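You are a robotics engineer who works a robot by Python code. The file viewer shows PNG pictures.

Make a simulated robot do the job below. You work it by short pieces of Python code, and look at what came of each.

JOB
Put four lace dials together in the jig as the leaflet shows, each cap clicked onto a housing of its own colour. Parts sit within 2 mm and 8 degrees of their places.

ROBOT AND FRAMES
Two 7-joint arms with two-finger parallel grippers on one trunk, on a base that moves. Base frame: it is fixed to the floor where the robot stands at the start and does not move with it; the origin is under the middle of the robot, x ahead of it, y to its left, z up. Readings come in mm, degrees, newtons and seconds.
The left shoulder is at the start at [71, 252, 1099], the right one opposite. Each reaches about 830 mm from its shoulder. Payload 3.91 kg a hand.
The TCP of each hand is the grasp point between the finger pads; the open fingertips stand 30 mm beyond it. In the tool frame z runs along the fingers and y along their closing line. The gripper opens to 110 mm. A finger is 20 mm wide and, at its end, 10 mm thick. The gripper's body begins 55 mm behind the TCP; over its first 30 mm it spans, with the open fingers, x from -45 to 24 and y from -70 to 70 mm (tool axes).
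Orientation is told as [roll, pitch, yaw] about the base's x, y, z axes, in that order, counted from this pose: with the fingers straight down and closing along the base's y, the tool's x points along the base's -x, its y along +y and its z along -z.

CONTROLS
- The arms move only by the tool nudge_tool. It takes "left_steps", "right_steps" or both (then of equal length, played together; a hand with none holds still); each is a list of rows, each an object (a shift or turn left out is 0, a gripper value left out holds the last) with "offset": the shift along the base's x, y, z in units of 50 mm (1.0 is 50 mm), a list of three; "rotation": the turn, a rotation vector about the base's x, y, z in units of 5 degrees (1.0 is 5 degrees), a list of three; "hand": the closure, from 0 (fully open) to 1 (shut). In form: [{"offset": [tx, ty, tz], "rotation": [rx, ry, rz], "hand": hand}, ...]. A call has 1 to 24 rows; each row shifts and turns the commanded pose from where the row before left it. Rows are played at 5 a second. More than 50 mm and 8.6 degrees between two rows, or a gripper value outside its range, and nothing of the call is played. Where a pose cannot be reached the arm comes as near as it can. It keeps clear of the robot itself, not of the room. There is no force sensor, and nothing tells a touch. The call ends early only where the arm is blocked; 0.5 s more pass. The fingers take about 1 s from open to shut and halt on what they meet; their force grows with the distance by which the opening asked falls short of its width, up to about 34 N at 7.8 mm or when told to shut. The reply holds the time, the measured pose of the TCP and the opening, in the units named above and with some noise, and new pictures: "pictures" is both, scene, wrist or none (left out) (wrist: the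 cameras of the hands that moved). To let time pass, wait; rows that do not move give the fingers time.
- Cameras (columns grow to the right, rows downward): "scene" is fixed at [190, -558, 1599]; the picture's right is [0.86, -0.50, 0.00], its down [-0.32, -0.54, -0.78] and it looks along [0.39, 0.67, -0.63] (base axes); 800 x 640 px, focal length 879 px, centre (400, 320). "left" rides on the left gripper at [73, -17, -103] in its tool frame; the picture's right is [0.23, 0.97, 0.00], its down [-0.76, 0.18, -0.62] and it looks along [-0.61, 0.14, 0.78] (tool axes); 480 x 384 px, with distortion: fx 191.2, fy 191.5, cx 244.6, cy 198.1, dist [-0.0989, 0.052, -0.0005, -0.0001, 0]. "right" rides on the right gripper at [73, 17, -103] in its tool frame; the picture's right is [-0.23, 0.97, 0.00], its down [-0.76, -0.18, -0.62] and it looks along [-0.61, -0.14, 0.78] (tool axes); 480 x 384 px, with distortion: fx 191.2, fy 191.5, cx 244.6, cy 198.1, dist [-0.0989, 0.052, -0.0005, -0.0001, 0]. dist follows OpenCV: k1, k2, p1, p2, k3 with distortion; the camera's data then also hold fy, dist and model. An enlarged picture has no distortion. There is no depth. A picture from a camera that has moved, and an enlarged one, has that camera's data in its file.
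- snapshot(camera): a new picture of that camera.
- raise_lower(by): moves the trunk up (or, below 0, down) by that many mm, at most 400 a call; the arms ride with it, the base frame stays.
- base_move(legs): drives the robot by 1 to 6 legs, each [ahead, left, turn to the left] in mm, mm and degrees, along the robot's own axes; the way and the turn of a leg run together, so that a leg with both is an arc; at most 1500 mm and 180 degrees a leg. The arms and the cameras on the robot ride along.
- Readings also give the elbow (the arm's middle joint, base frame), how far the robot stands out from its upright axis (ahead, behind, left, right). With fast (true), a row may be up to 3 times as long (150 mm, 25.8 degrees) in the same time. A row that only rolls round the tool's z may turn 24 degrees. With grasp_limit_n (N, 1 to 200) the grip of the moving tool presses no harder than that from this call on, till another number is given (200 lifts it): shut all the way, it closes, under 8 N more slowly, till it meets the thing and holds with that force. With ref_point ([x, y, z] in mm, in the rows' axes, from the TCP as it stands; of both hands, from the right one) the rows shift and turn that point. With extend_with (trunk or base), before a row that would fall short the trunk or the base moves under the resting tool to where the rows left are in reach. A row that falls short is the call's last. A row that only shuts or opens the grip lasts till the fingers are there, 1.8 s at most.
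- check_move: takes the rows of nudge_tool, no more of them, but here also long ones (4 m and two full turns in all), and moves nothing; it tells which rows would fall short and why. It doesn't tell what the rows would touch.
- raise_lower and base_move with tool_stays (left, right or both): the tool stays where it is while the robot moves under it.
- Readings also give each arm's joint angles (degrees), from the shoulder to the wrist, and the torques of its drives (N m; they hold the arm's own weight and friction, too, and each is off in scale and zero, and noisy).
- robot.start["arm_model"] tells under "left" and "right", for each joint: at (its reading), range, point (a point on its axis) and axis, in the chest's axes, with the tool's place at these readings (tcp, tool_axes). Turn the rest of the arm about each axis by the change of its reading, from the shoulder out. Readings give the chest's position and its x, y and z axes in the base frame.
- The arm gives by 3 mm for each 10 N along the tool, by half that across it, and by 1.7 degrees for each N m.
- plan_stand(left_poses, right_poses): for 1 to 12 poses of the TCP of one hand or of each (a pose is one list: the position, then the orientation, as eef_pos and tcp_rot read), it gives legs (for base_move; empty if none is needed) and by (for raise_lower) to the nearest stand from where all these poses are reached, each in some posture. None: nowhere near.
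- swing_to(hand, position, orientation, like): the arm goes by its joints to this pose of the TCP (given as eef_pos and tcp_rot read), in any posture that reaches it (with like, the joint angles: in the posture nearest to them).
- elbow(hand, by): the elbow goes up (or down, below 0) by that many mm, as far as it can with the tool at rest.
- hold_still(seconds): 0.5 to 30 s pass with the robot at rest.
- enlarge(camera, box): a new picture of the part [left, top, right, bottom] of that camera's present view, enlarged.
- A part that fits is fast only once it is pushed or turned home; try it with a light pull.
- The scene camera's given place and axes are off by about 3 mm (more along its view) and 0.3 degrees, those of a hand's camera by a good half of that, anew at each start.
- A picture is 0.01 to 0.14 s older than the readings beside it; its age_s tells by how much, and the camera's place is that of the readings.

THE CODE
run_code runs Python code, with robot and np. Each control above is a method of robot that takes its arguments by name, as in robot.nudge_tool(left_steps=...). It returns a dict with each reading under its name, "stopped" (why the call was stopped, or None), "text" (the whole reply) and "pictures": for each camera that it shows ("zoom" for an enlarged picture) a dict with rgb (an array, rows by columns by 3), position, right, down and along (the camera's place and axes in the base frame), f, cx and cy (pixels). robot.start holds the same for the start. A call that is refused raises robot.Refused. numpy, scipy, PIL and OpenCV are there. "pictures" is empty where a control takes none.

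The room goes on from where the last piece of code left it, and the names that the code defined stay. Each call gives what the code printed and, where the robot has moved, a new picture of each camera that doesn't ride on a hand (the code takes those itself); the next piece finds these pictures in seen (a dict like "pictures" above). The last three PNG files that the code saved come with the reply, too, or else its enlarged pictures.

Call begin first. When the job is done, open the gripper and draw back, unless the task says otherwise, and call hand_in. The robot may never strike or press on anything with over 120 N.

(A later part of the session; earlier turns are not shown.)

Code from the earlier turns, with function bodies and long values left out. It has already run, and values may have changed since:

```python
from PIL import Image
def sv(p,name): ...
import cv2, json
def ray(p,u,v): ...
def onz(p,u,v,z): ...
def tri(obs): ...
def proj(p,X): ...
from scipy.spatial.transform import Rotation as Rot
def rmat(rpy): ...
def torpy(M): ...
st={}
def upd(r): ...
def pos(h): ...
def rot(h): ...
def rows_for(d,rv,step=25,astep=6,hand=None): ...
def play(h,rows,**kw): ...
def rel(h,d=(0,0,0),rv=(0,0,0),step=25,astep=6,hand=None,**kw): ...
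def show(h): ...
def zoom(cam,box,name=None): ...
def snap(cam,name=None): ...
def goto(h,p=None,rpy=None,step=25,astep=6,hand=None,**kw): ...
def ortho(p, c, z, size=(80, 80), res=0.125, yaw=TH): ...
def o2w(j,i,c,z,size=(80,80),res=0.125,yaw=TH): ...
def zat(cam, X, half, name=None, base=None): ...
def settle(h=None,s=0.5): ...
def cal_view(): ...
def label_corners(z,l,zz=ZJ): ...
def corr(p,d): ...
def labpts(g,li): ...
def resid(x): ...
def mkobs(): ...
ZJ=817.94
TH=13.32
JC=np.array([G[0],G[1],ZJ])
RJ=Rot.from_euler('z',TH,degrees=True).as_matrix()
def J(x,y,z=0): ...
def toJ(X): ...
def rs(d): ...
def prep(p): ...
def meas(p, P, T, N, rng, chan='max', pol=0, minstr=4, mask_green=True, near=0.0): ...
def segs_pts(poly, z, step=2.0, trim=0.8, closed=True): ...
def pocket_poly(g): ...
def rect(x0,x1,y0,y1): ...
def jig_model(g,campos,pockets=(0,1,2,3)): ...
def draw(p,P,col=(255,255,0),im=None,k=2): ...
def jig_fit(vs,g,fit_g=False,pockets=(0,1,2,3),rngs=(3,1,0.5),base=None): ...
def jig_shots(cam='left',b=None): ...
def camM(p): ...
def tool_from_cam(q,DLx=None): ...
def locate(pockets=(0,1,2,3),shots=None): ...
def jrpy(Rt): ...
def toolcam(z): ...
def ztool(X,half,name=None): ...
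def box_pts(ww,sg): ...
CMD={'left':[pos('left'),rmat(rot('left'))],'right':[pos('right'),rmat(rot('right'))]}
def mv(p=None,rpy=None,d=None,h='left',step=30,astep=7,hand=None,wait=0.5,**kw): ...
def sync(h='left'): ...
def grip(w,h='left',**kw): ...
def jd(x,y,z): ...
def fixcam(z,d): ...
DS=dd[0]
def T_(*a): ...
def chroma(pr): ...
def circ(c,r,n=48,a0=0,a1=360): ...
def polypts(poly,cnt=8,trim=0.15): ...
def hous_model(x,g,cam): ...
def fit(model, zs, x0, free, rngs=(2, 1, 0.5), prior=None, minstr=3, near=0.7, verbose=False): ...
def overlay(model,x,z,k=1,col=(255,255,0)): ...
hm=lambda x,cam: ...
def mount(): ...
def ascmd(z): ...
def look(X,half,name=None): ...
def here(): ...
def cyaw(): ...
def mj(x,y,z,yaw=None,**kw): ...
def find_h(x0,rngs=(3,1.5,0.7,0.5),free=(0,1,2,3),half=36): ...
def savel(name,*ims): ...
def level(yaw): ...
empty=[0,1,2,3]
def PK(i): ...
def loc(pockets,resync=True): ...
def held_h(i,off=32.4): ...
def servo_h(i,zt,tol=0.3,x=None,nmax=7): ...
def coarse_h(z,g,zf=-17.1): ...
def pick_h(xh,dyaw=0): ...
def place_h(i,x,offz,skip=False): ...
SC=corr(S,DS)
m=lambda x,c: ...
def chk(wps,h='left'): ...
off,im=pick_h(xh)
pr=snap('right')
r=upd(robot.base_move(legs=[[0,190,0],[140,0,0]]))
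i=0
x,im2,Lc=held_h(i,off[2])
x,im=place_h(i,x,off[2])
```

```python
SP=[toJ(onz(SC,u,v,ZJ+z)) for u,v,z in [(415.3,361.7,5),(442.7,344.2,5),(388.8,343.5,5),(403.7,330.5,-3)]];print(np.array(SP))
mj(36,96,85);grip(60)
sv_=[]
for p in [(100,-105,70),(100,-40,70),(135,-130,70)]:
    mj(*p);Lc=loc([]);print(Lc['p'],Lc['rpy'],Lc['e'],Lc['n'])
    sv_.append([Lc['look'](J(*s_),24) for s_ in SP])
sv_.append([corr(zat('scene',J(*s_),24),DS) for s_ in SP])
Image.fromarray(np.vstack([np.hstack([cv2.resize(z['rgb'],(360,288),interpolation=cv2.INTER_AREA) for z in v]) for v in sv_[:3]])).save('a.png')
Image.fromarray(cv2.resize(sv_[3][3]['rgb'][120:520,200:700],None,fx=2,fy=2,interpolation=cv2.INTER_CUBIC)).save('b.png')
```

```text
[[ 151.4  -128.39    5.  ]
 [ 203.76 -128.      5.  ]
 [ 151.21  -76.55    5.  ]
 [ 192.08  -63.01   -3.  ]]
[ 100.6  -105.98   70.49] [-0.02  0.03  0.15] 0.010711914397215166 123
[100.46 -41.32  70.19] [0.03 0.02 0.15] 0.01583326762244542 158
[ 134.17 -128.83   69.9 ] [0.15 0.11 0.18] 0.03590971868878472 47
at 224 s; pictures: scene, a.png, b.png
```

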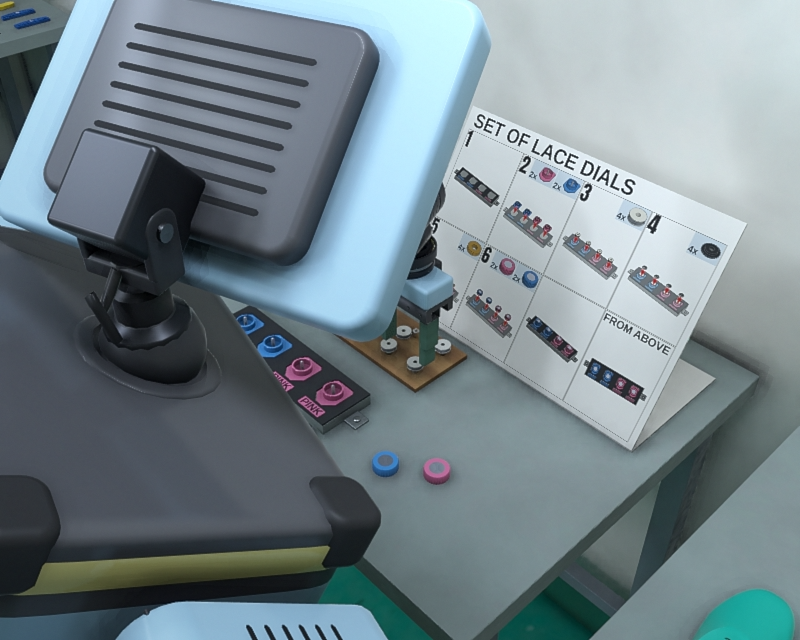

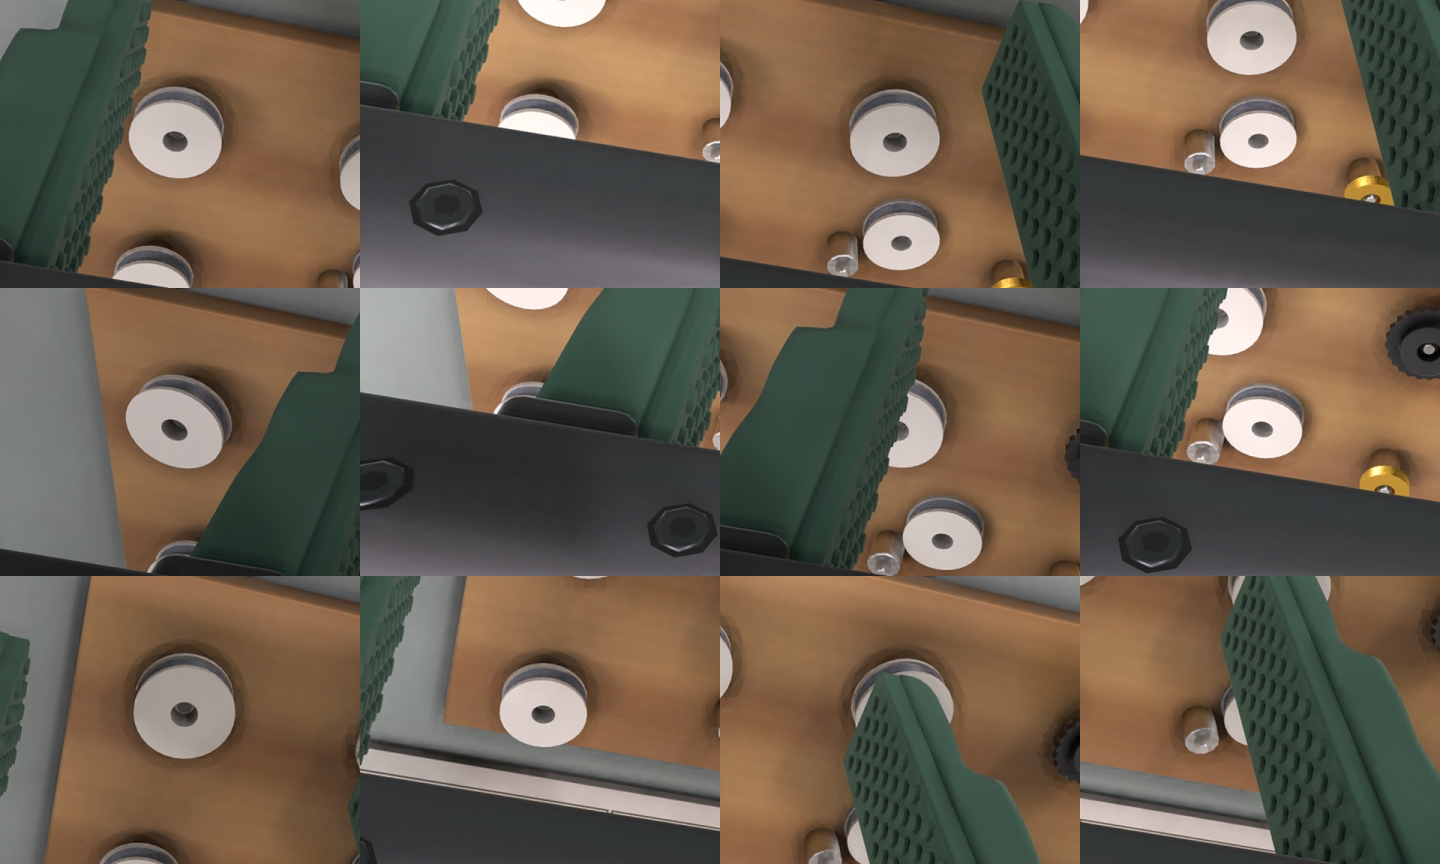

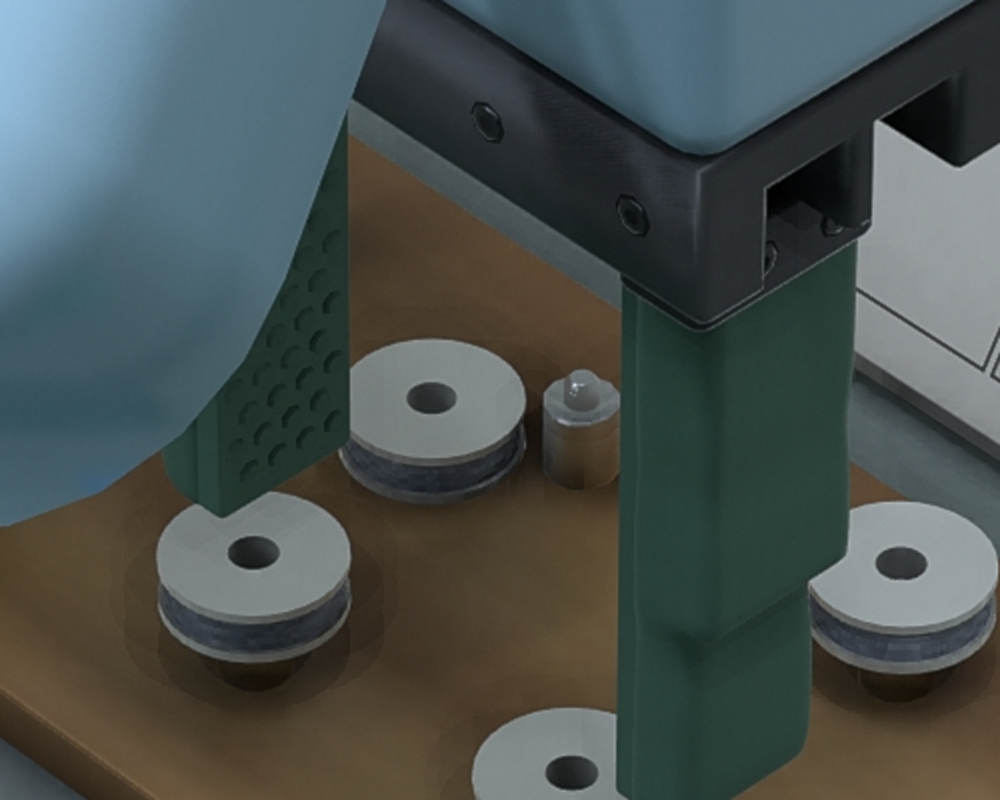

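```python
def rings_model(x,rings,cam):
    # x: centre of the top face (jig frame), roll, pitch. rings: (r,dz,side,chan,pol); side: 'all','far','near'
    Rm=Rot.from_euler('xy',[x[3],x[4]],degrees=True).as_matrix();c=np.array(x[:3]);cl=Rm.T@(toJ(cam)-c)
    u=cl[:2]/np.linalg.norm(cl[:2]);out=[]
    for r,dz,side,ch,pol in rings:
        P,T,N=circ((0,0,dz),r,72 if r>5 else 36);k=N[:,:2]@u
        vis={'all':k<2,'far':k<-0.02,'near':k>0.35}[side]
        out.append((JC+(c+P@Rm.T)@RJ.T,T@Rm.T@RJ.T,N@Rm.T@RJ.T,ch,pol,vis))
    return out
def blue(pr): return pr[...,2]
def wood(pr): return pr[...,0]-pr[...,2]
spm=lambda x,cam:rings_model(x,[(x[5],0,'far',blue,-1),(x[6],0,'all','grey',1),(x[5],-x[7],'near',wood,1),(x[5],-x[8],'near','grey',-1)],cam)
res=[]
for j,zs in [(0,[sv_[0][0],sv_[1][0],sv_[2][0],sv_[3][0]]),(2,[sv_[0][2],sv_[3][2]]),(3,[sv_[0][3],sv_[1][3],sv_[3][3]]),(1,[sv_[2][1],sv_[3][1]])]:
    x,e,n,n0=fit(spm,zs,np.r_[SP[j],0,0,10.3,2.7,6.5,0.8],[0,1,2,5,6,7,8],(2,1,0.5,0.3));print(j,x,e,n,n0);res.append((x,zs))
savel('a.png',overlay(spm,res[0][0],res[0][1][0],3)[300:850,450:1000],overlay(spm,res[0][0],res[0][1][2],3)[250:800,450:1000],overlay(spm,res[2][0],res[2][1][2],4)[1080:1630,1400:2000])
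```

```text
0 [ 149.81 -129.91    6.51    0.      0.     10.99    2.94    5.64    0.01] 0.067 321 377
2 [149.76 -78.07   6.76   0.     0.    10.96   2.92   7.12   1.27] 0.03 228 241
3 [191.8  -63.02  -3.17   0.     0.    11.01   2.92   6.92   0.02] 0.055 371 376
1 [ 203.29 -127.58    3.46    0.      0.     11.23    3.      5.64   -0.08] 0.04 143 194
at 224 s; pictures: a.png
```

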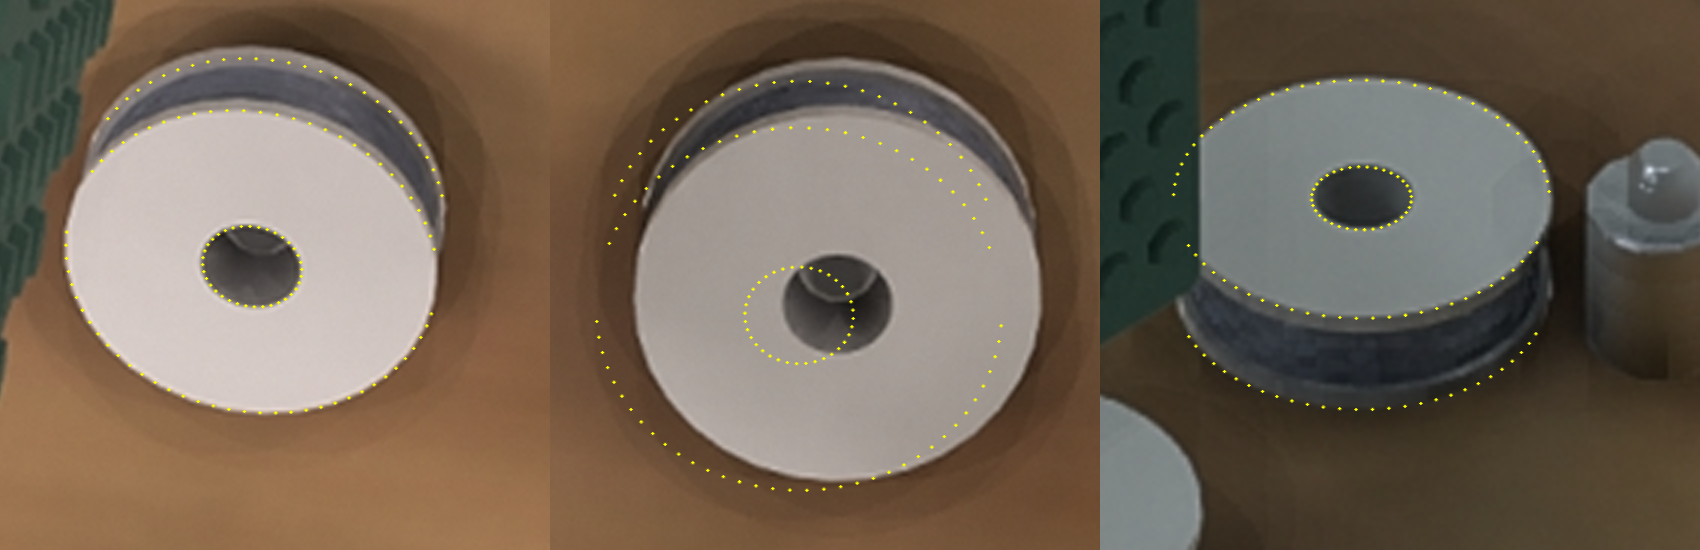

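```python
b=toJ(onz(SC,398,301,ZJ-19));print('leaflet bottom left',b)
o,d=ray(SC,473,106);o=toJ(o);d=d@RJ;print('top left',o+d*(b[1]-o[1])/d[1])
b=toJ(onz(SC,633,449,ZJ-19));print('bottom right',b)
o,d=ray(SC,747,223);o=toJ(o);d=d@RJ;print('top right',o+d*(b[1]-o[1])/d[1])
SPM=lambda x,cam:rings_model(x,[(11.0,0,'far',blue,-1),(2.92,0,'all','grey',1),(11.0,0,'near','grey',-1)],cam)
def find(model,x0,lk=None,half=22,rngs=(2.5,1,0.4,0.3),zs=1.0,free=(0,1,2),minstr=3,tag=''):
    lk=look if lk is None else lk
    x0=np.r_[x0,0,0][:5];z=lk(J(*x0[:3]),half)
    pr={2:(x0[2],zs)}
    if 3 in free: pr.update({3:(0,2),4:(0,2)})
    x,e,n,n0=fit(model,[z],x0,list(free),rngs,prior=pr,minstr=minstr)
    print(tag,'part',x,e,n,n0,'tcp-part',here()-x[:3] if lk is look else '');return x,overlay(model,x,z,2)
grip(34)
mj(149.8,-130,56);level(0)
xs,im=find(SPM,(149.8,-130,6.7));savel('a.png',im)
```

```text
leaflet bottom left [247.34   7.68 -19.  ]
top left [391.1    7.68 247.64]
bottom right [ 252.53 -408.95  -19.  ]
top right [ 398.11 -408.95  244.41]
 part [ 148.91 -129.92    6.75    0.      0.  ] 0.044 90 100 tcp-part [ 0.89 -0.08 49.25]
at 228 s; pictures: scene, a.png
```

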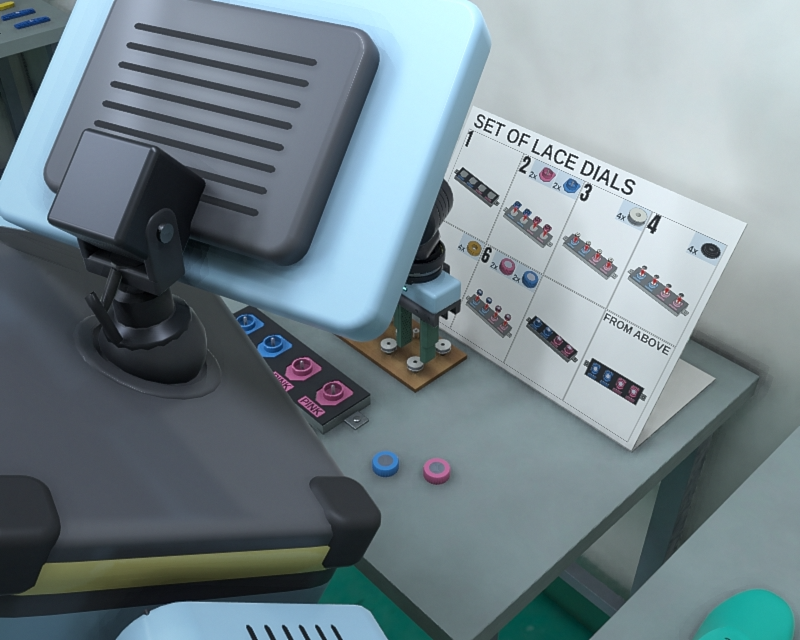

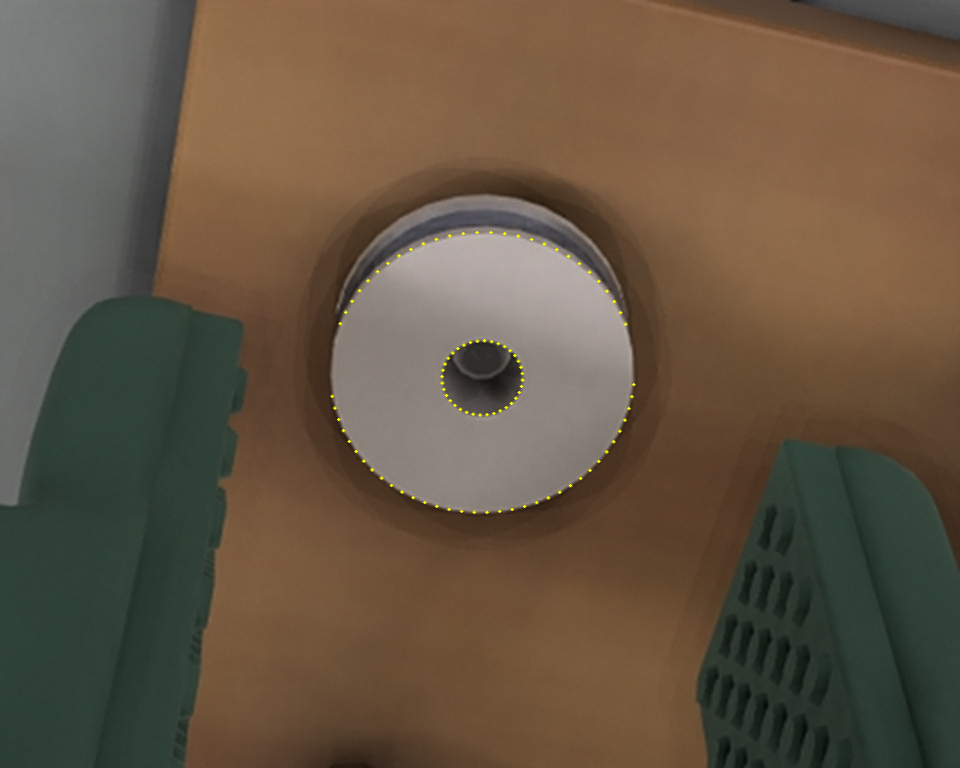

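```python
def pick_round(model,x,depth,wrange,force=10,half=22,lift=45,minstr=3):
    ztop=x[2]
    mj(x[0],x[1],x[2]+34,step=12)
    x,im=find(model,x[:3],half=half,rngs=(2,0.8,0.4,0.3),zs=0.5,minstr=minstr);assert abs(x[2]-ztop)<2
    mj(x[0],x[1],x[2]+30-depth,step=4)
    for k in range(4):
        x,im=find(model,x[:3],half=half,rngs=(1.5,0.6,0.3),zs=0.5,minstr=minstr);assert abs(x[2]-ztop)<2
        e=x[:3]+[0,0,30-depth]-here()
        if abs(e[0])<0.9 and abs(e[1])<0.6 and abs(e[2])<0.55 or k==3: break
        mv(d=jd(*(e*0.8*(np.abs(e)>0.4))))
    w=grip(0,grasp_limit_n=force);print('w',w);assert wrange[0]<w<wrange[1]
    mv(d=(0,0,8),step=2.5,wait=0);mv(d=(0,0,lift-8),step=15)
    xg,im2=find(model,x[:3]+[0,0,lift],half=half,rngs=(1.5,0.6,0.3),free=range(5),zs=0.5,minstr=minstr);show('left')
    return here()-xg[:3],im,im2
off,im,im2=pick_round(SPM,xs,3.8,(19,23))
savel('a.png',im[:,150:830],im2[:,150:830]);zat('scene',J(*(here()-[0,0,30])),30,'b.png');
```

```text
part [ 148.52 -129.39    7.2     0.      0.  ] 0.074 84 99 tcp-part [ 0.39 -0.53 33.55]
 part [ 149.29 -129.26    6.93    0.      0.  ] 0.044 83 100 tcp-part [-0.77 -0.13 26.47]
w 21.1
 part [ 148.93 -129.55   52.27    0.34   -1.74] 0.073 74 85 tcp-part [-0.41  0.17 26.14]
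left [640.5 186.  894.2] [-0.1 -0.1 12.8] 21.1 t 235.3
at 235 s; pictures: scene, a.png, b.png
```

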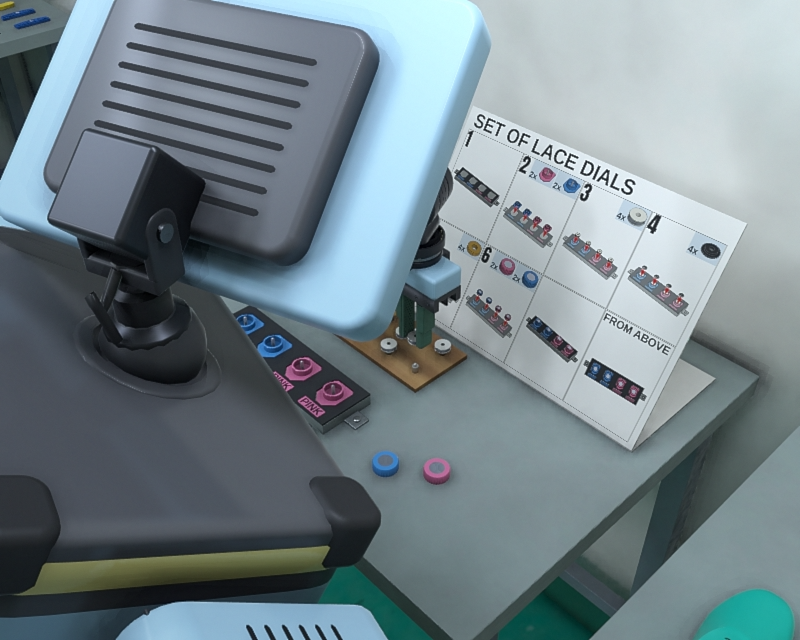

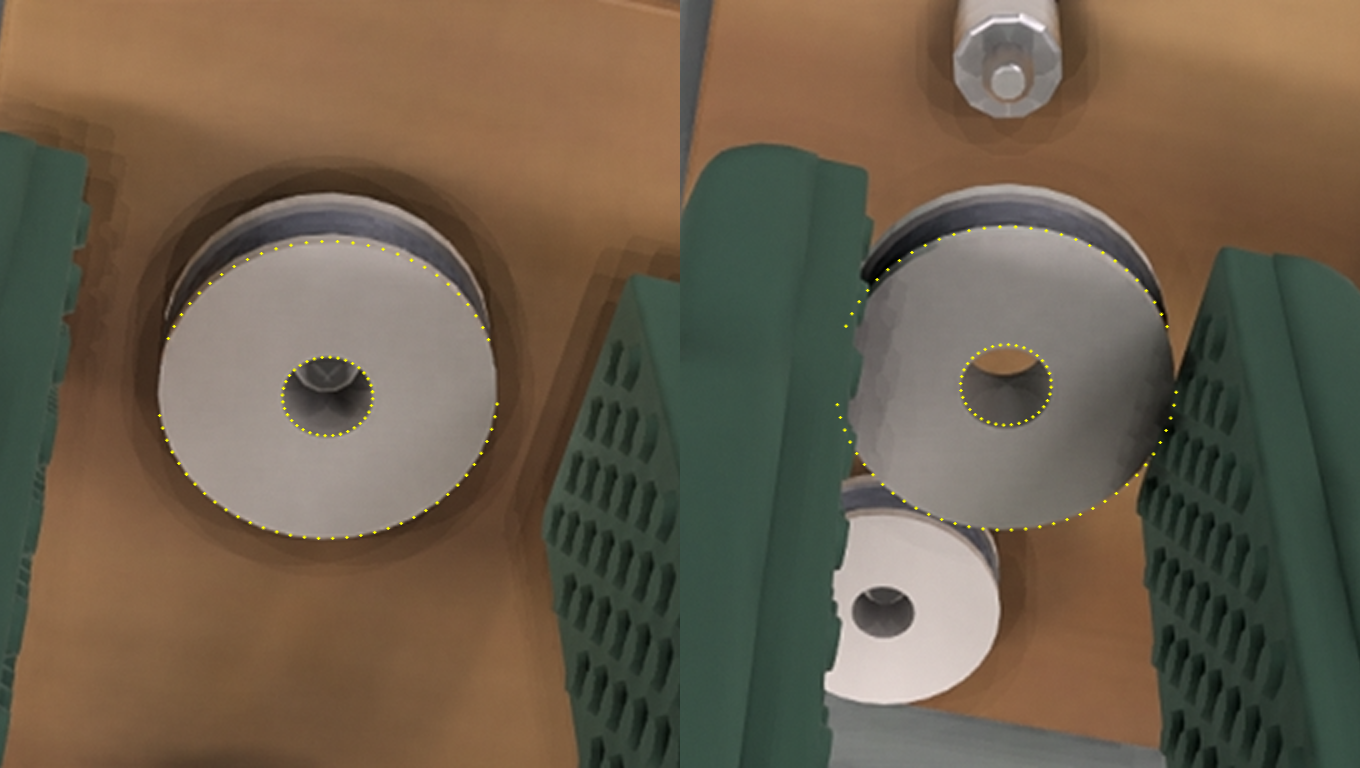

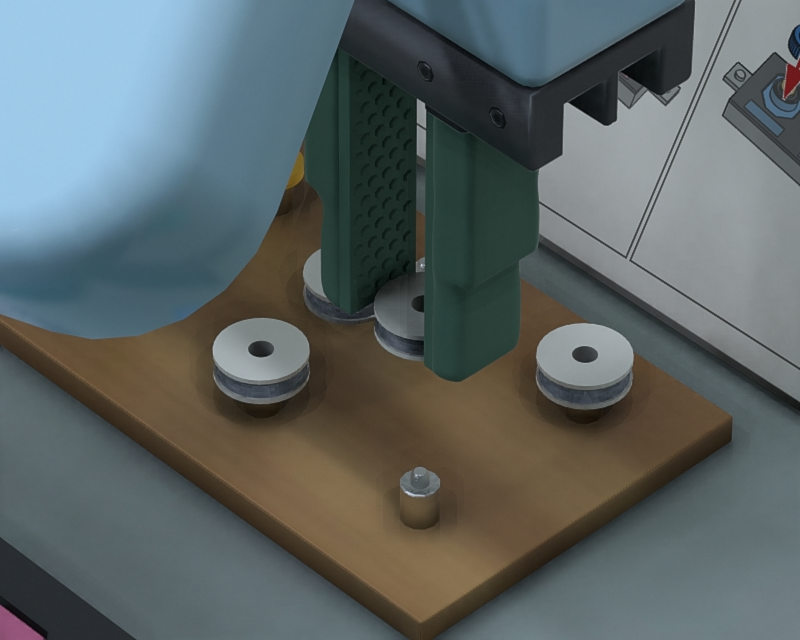

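```python
RIM=lambda x,cam:rings_model(x,[(11.52,0,'all','grey',1)],cam)
sc_h=[corr(zat('scene',J(*PK(i),7),22),DS) for i in range(4)]
HP={};hz={}
for i in (3,2,1,0):
    mj(68,PK(i)[1],62);Lc=loc([]);z=Lc['look'](J(*PK(i),7),22);hz[i]=z
    x,e,n,n0=fit(RIM,[z],np.r_[PK(i),7.7,0,0],[0,1,2],(1.5,0.6,0.3),prior={2:(7.7,0.3)})
    x2,e2,n2,n0=fit(RIM,[z,sc_h[i]],x,[0,1,2],(1,0.5,0.3))
    print(i,round(Lc['e'],3),Lc['n'],x,e,n,x2,e2,n2);HP[i]=x2[:3]
def postpts(c,zt): return np.vstack([circ(J(c[0],c[1],zt),1.25,12)[0],circ(J(c[0],c[1],zt-1.5),2.25,16)[0]])
savel('a.png',draw(hz[3],postpts(HP[3],13.9),im=overlay(RIM,np.r_[HP[3],0,0],hz[3],3),k=3)[250:900,400:1050],draw(sc_h[3],postpts(HP[3],13.9),im=overlay(RIM,np.r_[HP[3],0,0],sc_h[3],4),k=4)[950:1600,1280:1930])
```

```text
3 0.014 199 [ 35.63 -96.56   8.24   0.     0.  ] 0.018 73 [ 35.69 -96.54   8.02   0.     0.  ] 0.022 144
2 0.01 217 [ 36.02 -32.37   8.22   0.     0.  ] 0.014 73 [ 36.06 -32.35   8.04   0.     0.  ] 0.02 144
1 0.014 222 [36.48 31.93  8.25  0.    0.  ] 0.015 73 [36.53 31.97  8.01  0.    0.  ] 0.02 144
0 0.011 165 [36.17 95.9   8.    0.    0.  ] 0.013 73 [36.17 95.9   8.04  0.    0.  ] 0.017 132
at 241 s; pictures: scene, a.png
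```

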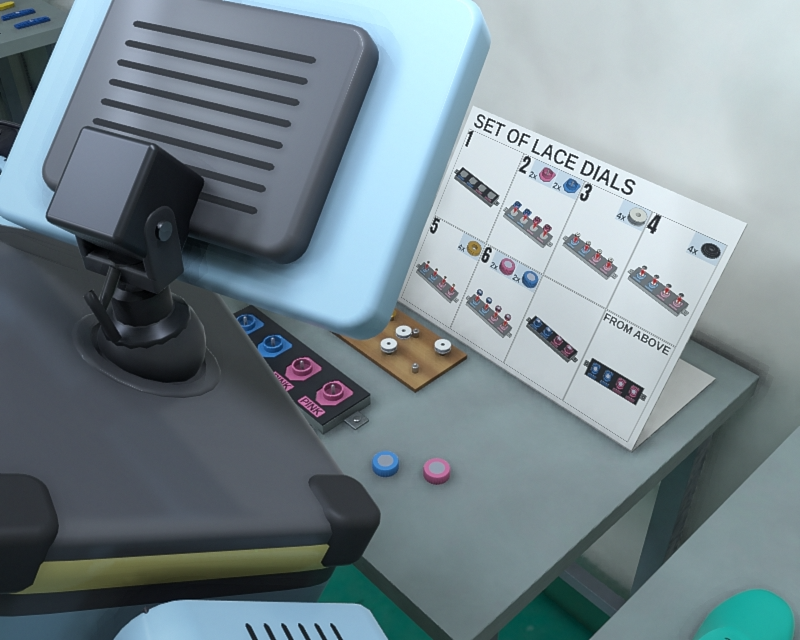

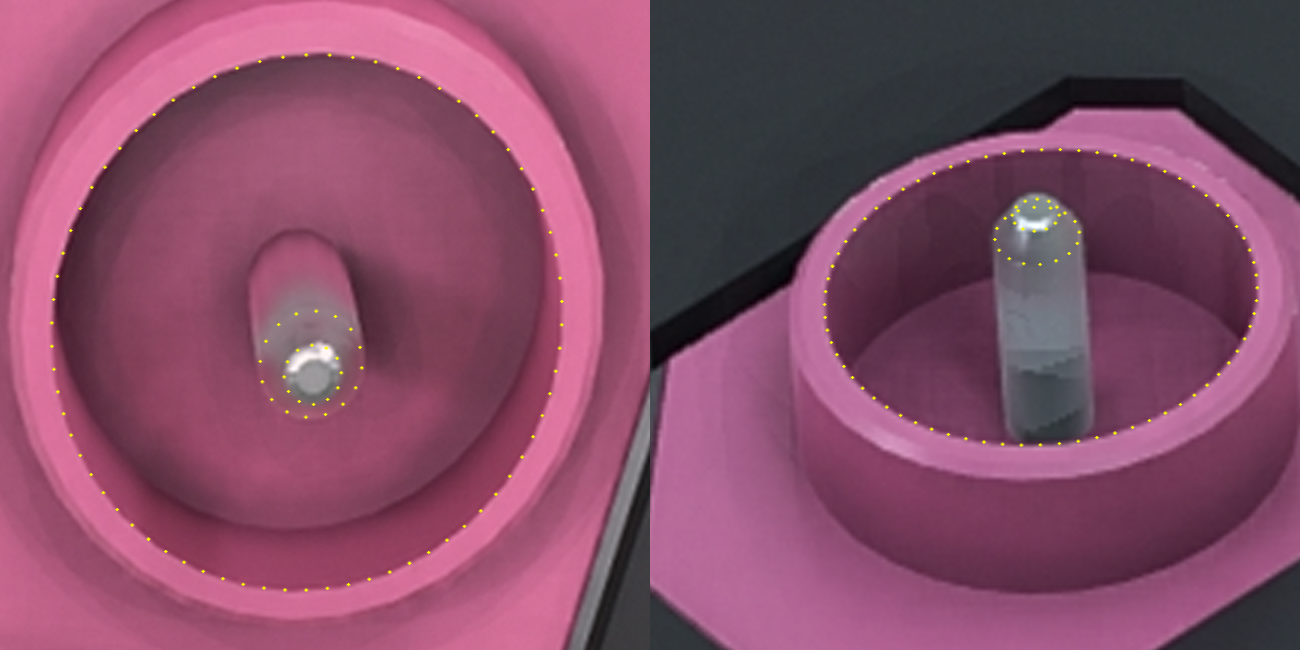

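```python
SPH=lambda x,cam:rings_model(x,[(11.0,0,'far','rgb',0),(2.92,0,'all','rgb',0),(11.0,-1.25,'near','grey',-1),(11.0,-7.0,'near','rgb',0)],cam)
def held(model,i,off,half=22,scene=False,zs=0.3,free=(0,1,2,3,4),rngs=(1.0,0.5,0.3),minstr=3):
    Lc=loc([]);p=Lc['p'];x0=np.r_[p-off,0,0]
    z=Lc['look'](J(*x0[:3]),half);zz=[z]
    if scene: zz.append(corr(zat('scene',J(*x0[:3]),22),DS))
    x,e,n,n0=fit(model,zz,x0,list(free),rngs,prior={2:(x0[2],zs),3:(0,1.5),4:(0,1.5)},minstr=minstr)
    print('tcp',p,'dev',Lc['dev'],round(Lc['e'],3),Lc['n'],'| held',x,e,n,n0,'| off',p-x[:3],'| err',x[:2]-HP[i][:2])
    im=overlay(model,x,z,2)[:,150:830]
    if scene: im=np.hstack([im,overlay(model,x,zz[1],4)[896:1664,1280:1920]])
    return x,im,Lc
i=3
mj(*(np.r_[HP[i][:2],36]+off));mj(*(np.r_[HP[i][:2],23.5]+off),step=8)
x,im,Lc=held(SPH,i,off,scene=True);savel('a.png',im)
```

```text
tcp [ 36.43 -97.21  49.46] dev [ 1.15 -0.83 -0.18] 0.019 267 | held [ 37.99 -97.17  21.97  -0.79  -0.17] 0.027 152 159 | off [-1.56 -0.04 27.49] | err [ 2.3  -0.63]
at 245 s; pictures: scene, a.png
```

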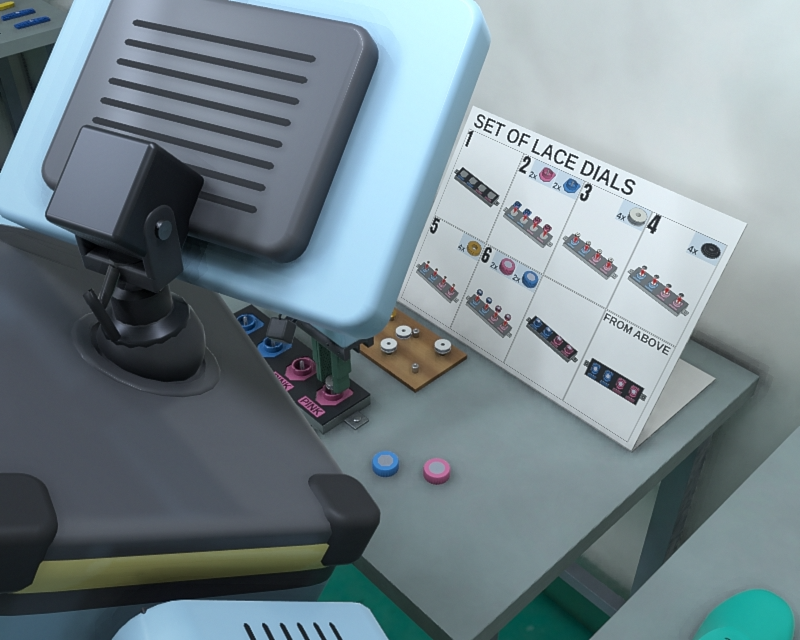

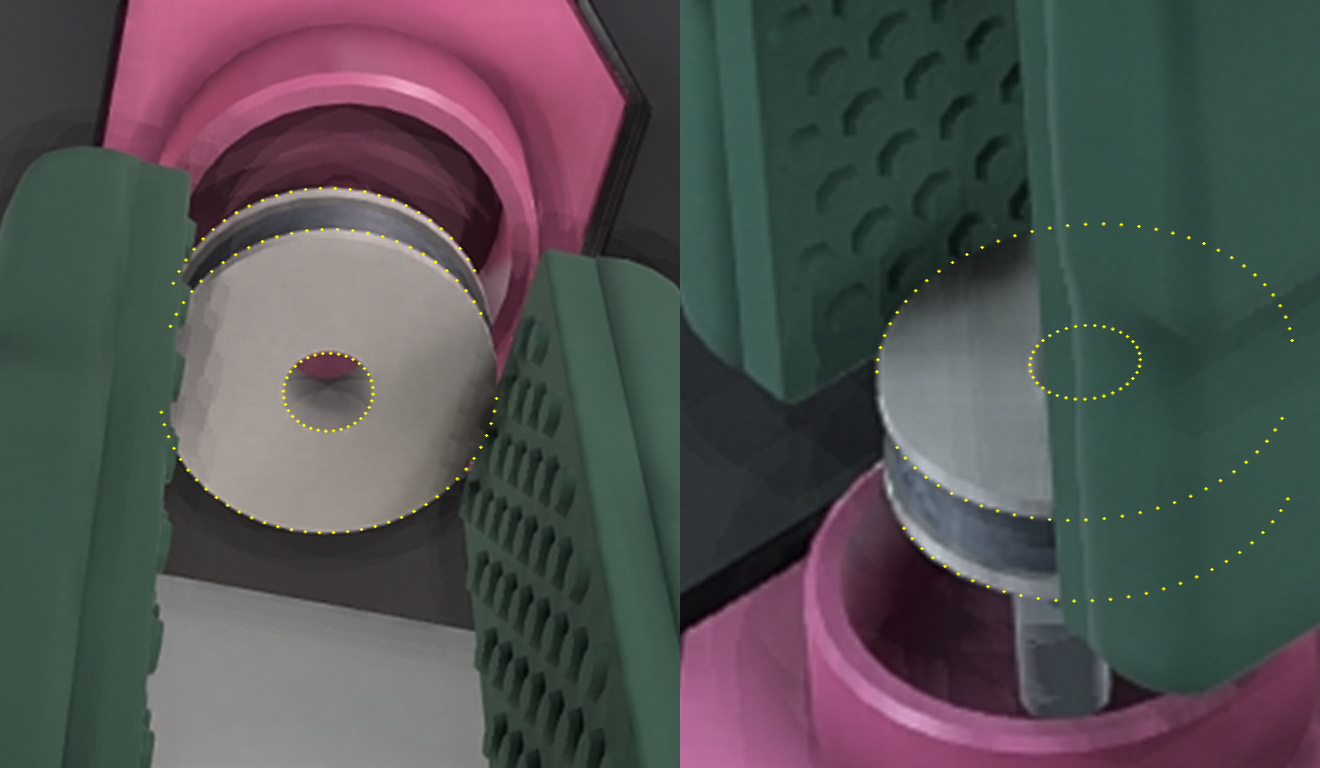

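```python
off=Lc['p']-x[:3]
x1,im,Lc=held(SPH,i,off,zs=3)
x1,im,Lc=held(SPH,i,off,zs=3,free=(0,1,2))
x1,im,Lc=held(SPH,i,off,zs=3,scene=True)
x1,im,Lc=held(SPH,i,off,zs=3,scene=True,free=(0,1,2))
z=Lc['look'](J(*x1[:3]),22)
m=lambda x,cam:rings_model(x,[(x[5],0,'far','rgb',0),(x[6],0,'all','rgb',0),(x[5],-x[7],'near','grey',-1),(x[5],-x[8],'near','rgb',0)],cam)
print(fit(m,[z],np.r_[x1,11,2.92,1.25,7],[0,1,5,6,7,8],(0.5,0.3)))
savel('a.png',im)
```

```text
tcp [ 36.42 -97.21  49.47] dev [ 1.15 -0.83 -0.17] 0.019 267 | held [ 37.93 -97.19  22.04  -0.43  -0.3 ] 0.02 109 109 | off [-1.5  -0.02 27.42] | err [ 2.24 -0.65]
tcp [ 36.42 -97.21  49.46] dev [ 1.15 -0.83 -0.18] 0.019 268 | held [ 37.89 -97.21  22.12   0.     0.  ] 0.024 110 111 | off [-1.46  0.   27.34] | err [ 2.2  -0.67]
tcp [ 36.43 -97.21  49.45] dev [ 1.16 -0.83 -0.18] 0.018 267 | held [ 37.97 -97.17  21.98  -0.64  -0.19] 0.026 150 157 | off [-1.54 -0.03 27.47] | err [ 2.28 -0.63]
tcp [ 36.42 -97.21  49.46] dev [ 1.15 -0.83 -0.18] 0.02 268 | held [ 37.99 -97.2   21.95   0.     0.  ] 0.029 152 162 | off [-1.57 -0.01 27.5 ] | err [ 2.3  -0.65]
(array([ 37.97, -97.18,  21.95,   0.  ,   0.  ,  11.02,   2.97,   1.21,   6.94]), 0.018, 108, 108)
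at 245 s; pictures: a.png
```

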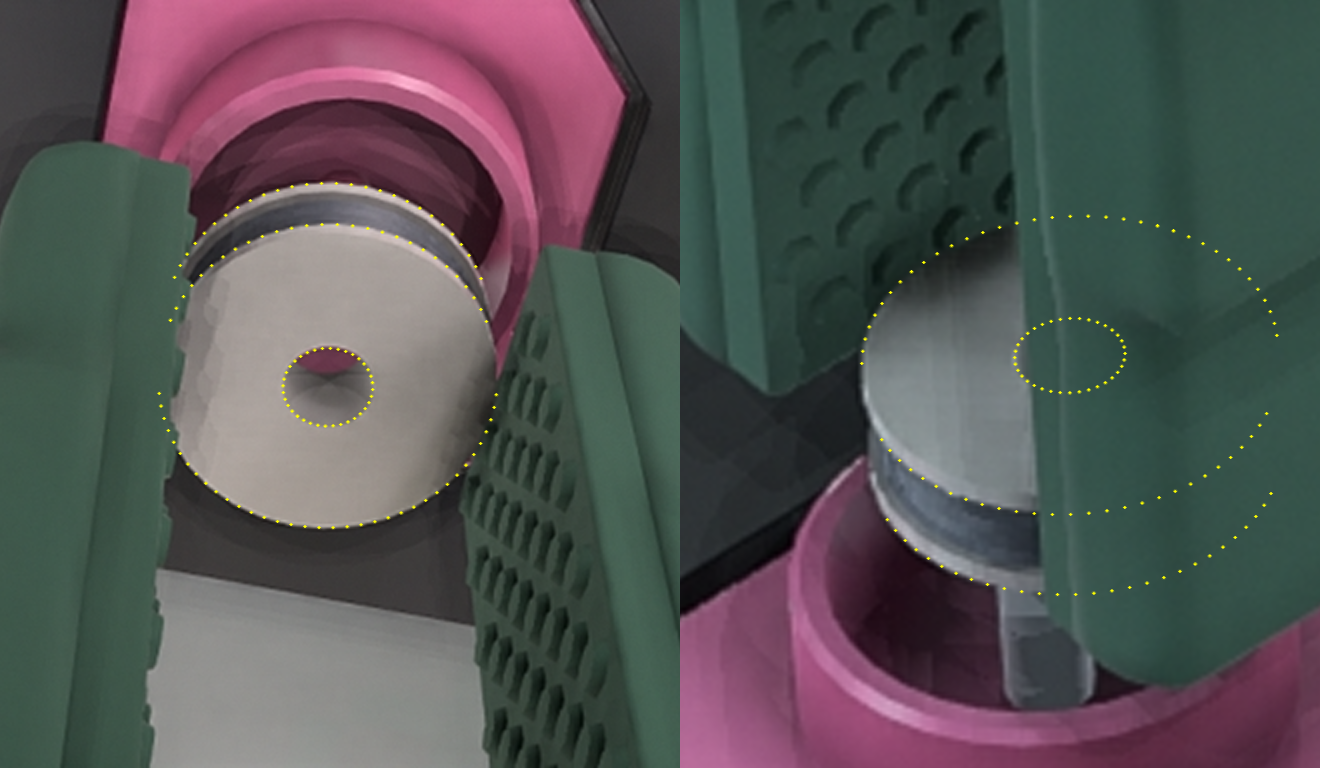

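```python
def approach(e,back=(-2.5,-2.5,2.0)):
    b=np.array(back,float);d1=jd(*(np.array(e)+b));d2=jd(*(-b))
    rows=[{'offset':list(d1/50)},{},{},{'offset':list(d2/100)},{'offset':list(d2/100)}]
    rows=[r if r else {'offset':[0,0,0]} for r in rows]
    r=play('left',rows);CMD['left'][0]=CMD['left'][0]+d1+d2
    if r['stopped']: raise RuntimeError(r['stopped'])
    settle()
x=x1
for k in range(5):
    e=np.r_[HP[i][:2],23.5]-x[:3]
    if k>0 and np.hypot(*e[:2])<0.2: break
    approach(e);x,im,Lc=held(SPH,i,off,free=(0,1,2))
savel('a.png',im)
```

```text
tcp [ 33.39 -96.6   51.04] dev [ 0.43 -0.88 -0.14] 0.019 273 | held [ 34.85 -96.59  23.69   0.     0.  ] 0.025 108 111 | off [-1.45 -0.01 27.35] | err [-0.84 -0.05]
tcp [ 34.08 -95.98  51.17] dev [ 0.27 -0.31  0.18] 0.017 273 | held [ 35.54 -95.97  23.82   0.     0.  ] 0.027 108 110 | off [-1.46 -0.01 27.35] | err [-0.15  0.57]
tcp [ 34.1  -97.5   50.77] dev [ 0.14 -1.25  0.11] 0.017 257 | held [ 35.57 -97.48  23.43   0.     0.  ] 0.025 110 111 | off [-1.47 -0.02 27.35] | err [-0.12 -0.94]
tcp [ 33.96 -96.11  50.78] dev [-0.12 -0.8   0.04] 0.018 267 | held [ 35.41 -96.09  23.44   0.     0.  ] 0.027 109 111 | off [-1.45 -0.02 27.34] | err [-0.28  0.45]
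tcp [ 34.19 -96.7   50.68] dev [-0.17 -0.94 -0.12] 0.019 265 | held [ 35.65 -96.68  23.34   0.     0.  ] 0.027 109 111 | off [-1.46 -0.02 27.34] | err [-0.04 -0.14]
at 254 s; pictures: scene, a.png
```

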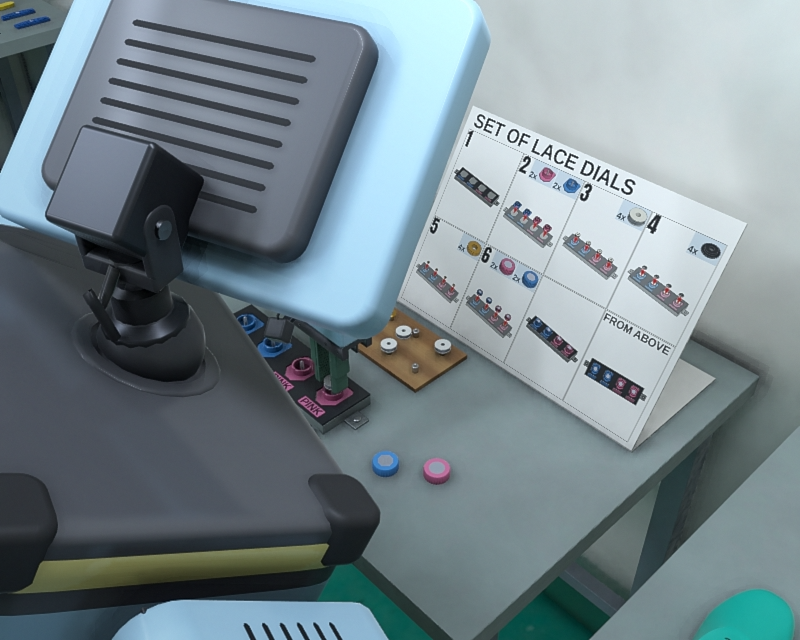

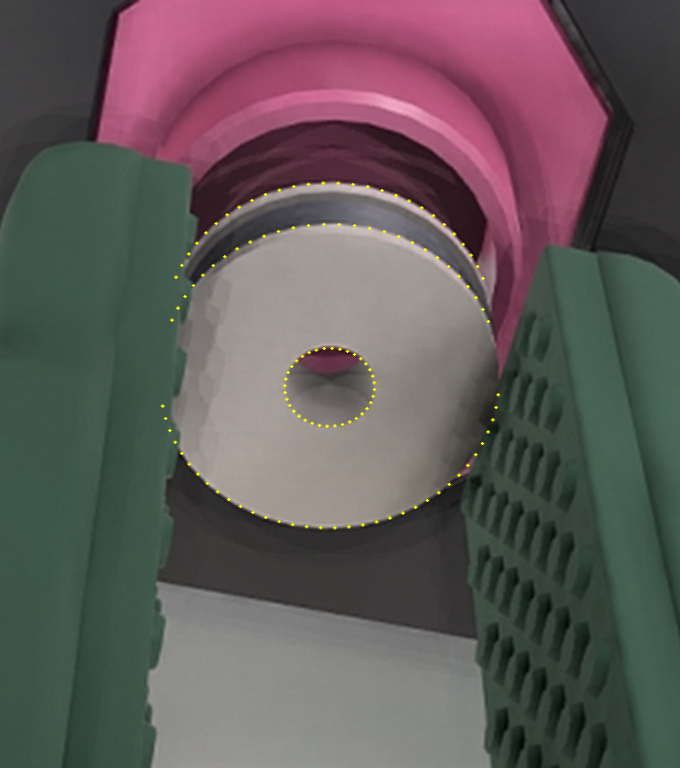

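```python
off=Lc['p']-x[:3]
mv(d=(0,0,16.8-x[2]),step=2);x,im,Lc=held(SPH,i,off,free=(0,1,2))
ims=[im]
if np.hypot(*(x[:2]-HP[i][:2]))<0.45 and abs(Lc['p'][2]-x[2]-off[2])<0.5:
    mv(d=(0,0,39.0-Lc['p'][2]),step=2);x,im,Lc=held(SPH,i,off,free=(0,1,2),scene=True);ims.append(im)
savel('a.png',*ims)
```

```text
tcp [ 34.41 -96.15  44.28] dev [ 0.06 -0.39  0.02] 0.02 253 | held [ 35.86 -96.13  16.96   0.     0.  ] 0.026 111 112 | off [-1.45 -0.01 27.32] | err [0.17 0.41]
tcp [ 34.68 -96.44  39.51] dev [ 0.33 -0.68  0.53] 0.019 263 | held [ 36.22 -96.39  12.06   0.     0.  ] 0.038 148 164 | off [-1.54 -0.05 27.45] | err [0.53 0.15]
at 257 s; pictures: scene, a.png
```

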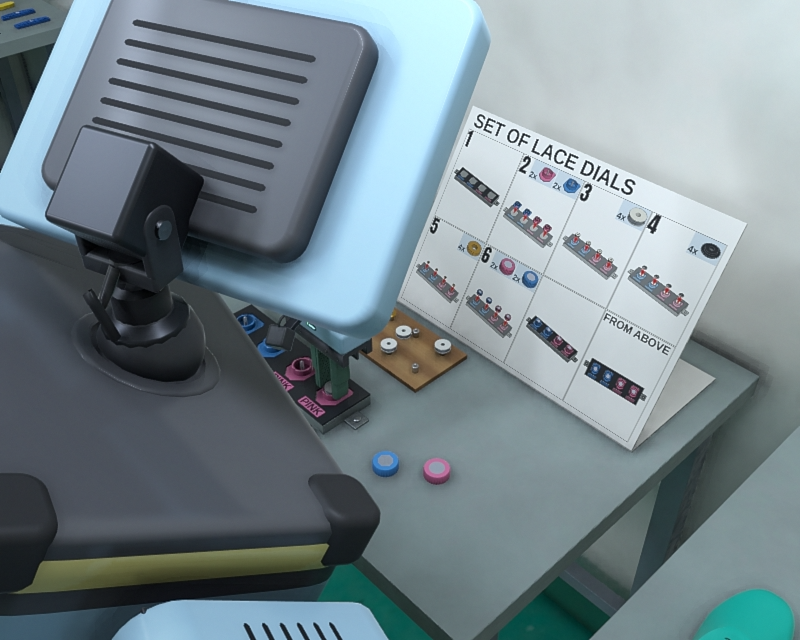

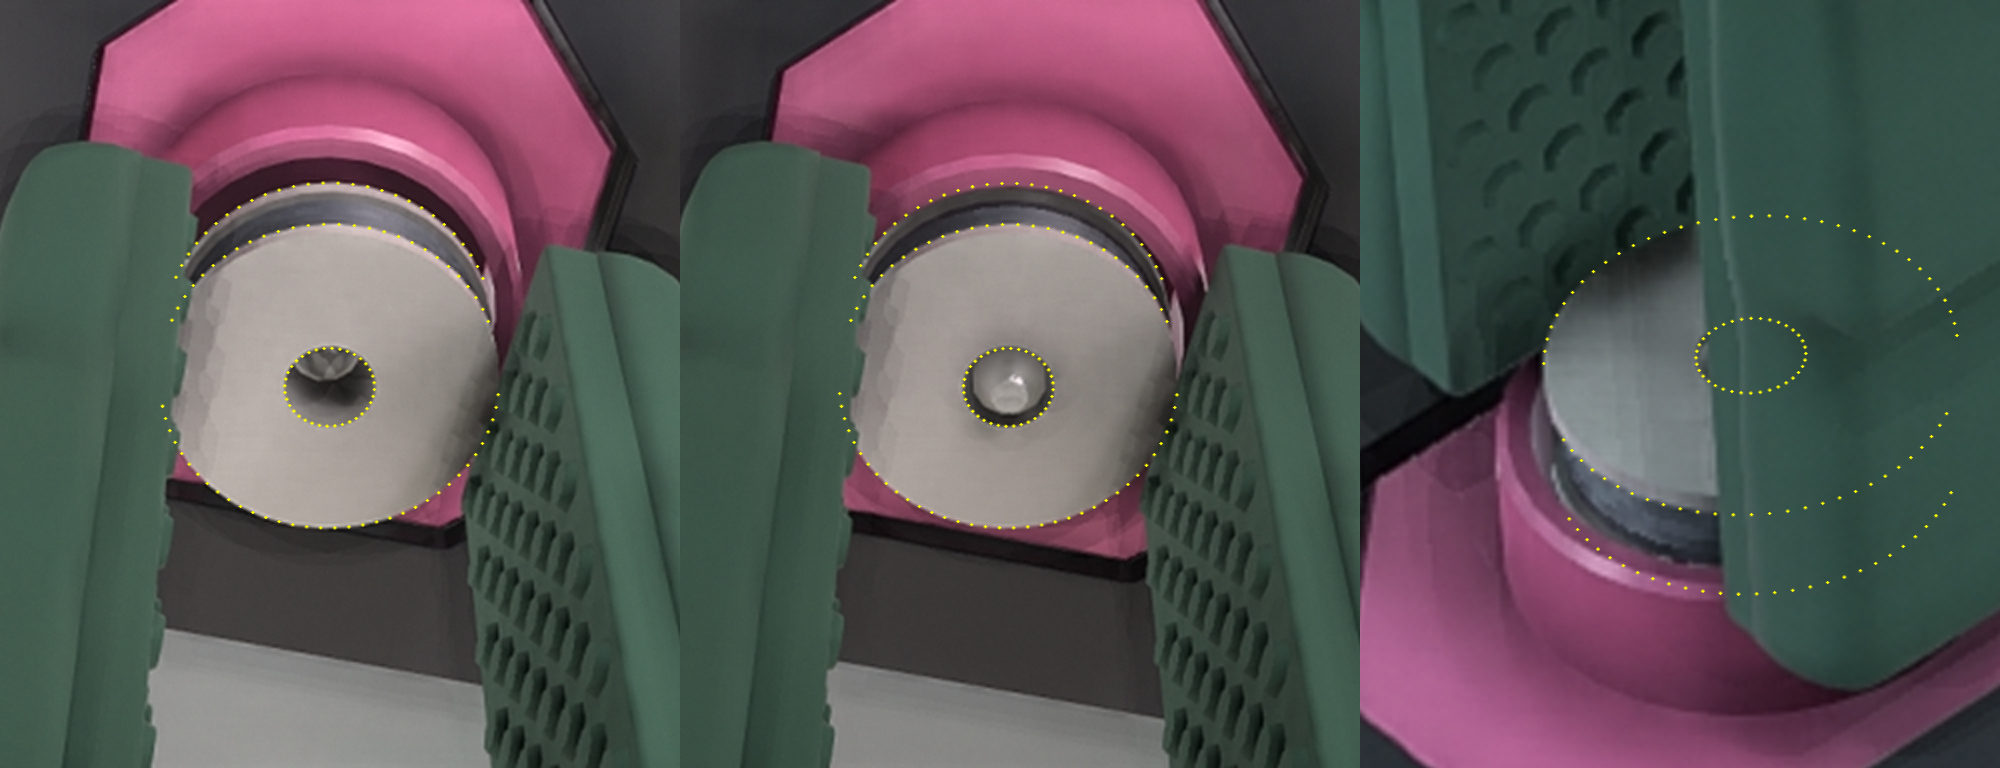

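```python
print(grip(32));mv(d=(0,0,12),step=6,wait=0);mj(58,PK(i)[1],58)
def seated(model,i,zt,half=22,rngs=(1,0.5,0.3),minstr=3):
    Lc=loc([]);z=Lc['look'](J(*HP[i][:2],zt),half);zs=corr(zat('scene',J(*HP[i][:2],zt),22),DS)
    x,e,n,n0=fit(model,[z],np.r_[HP[i][:2],zt,0,0],[0,1,2],rngs,prior={2:(zt,2)},minstr=minstr)
    print('seated',i,x,e,n,n0,'err',x[:2]-HP[i][:2])
    return x,np.hstack([overlay(model,x,z,2)[:,150:830],overlay(model,x,zs,4)[896:1664,1280:1920]])
SPS=lambda x,cam:rings_model(x,[(11.0,0,'near','grey',-1),(2.95,0,'near','grey',1)],cam)
x,im=seated(SPS,i,6.0);savel('a.png',im)
```

```text
32.6
seated 3 [ 36.23 -96.52   5.63   0.     0.  ] 0.014 41 41 err [0.55 0.02]
at 260 s; pictures: scene, a.png
```

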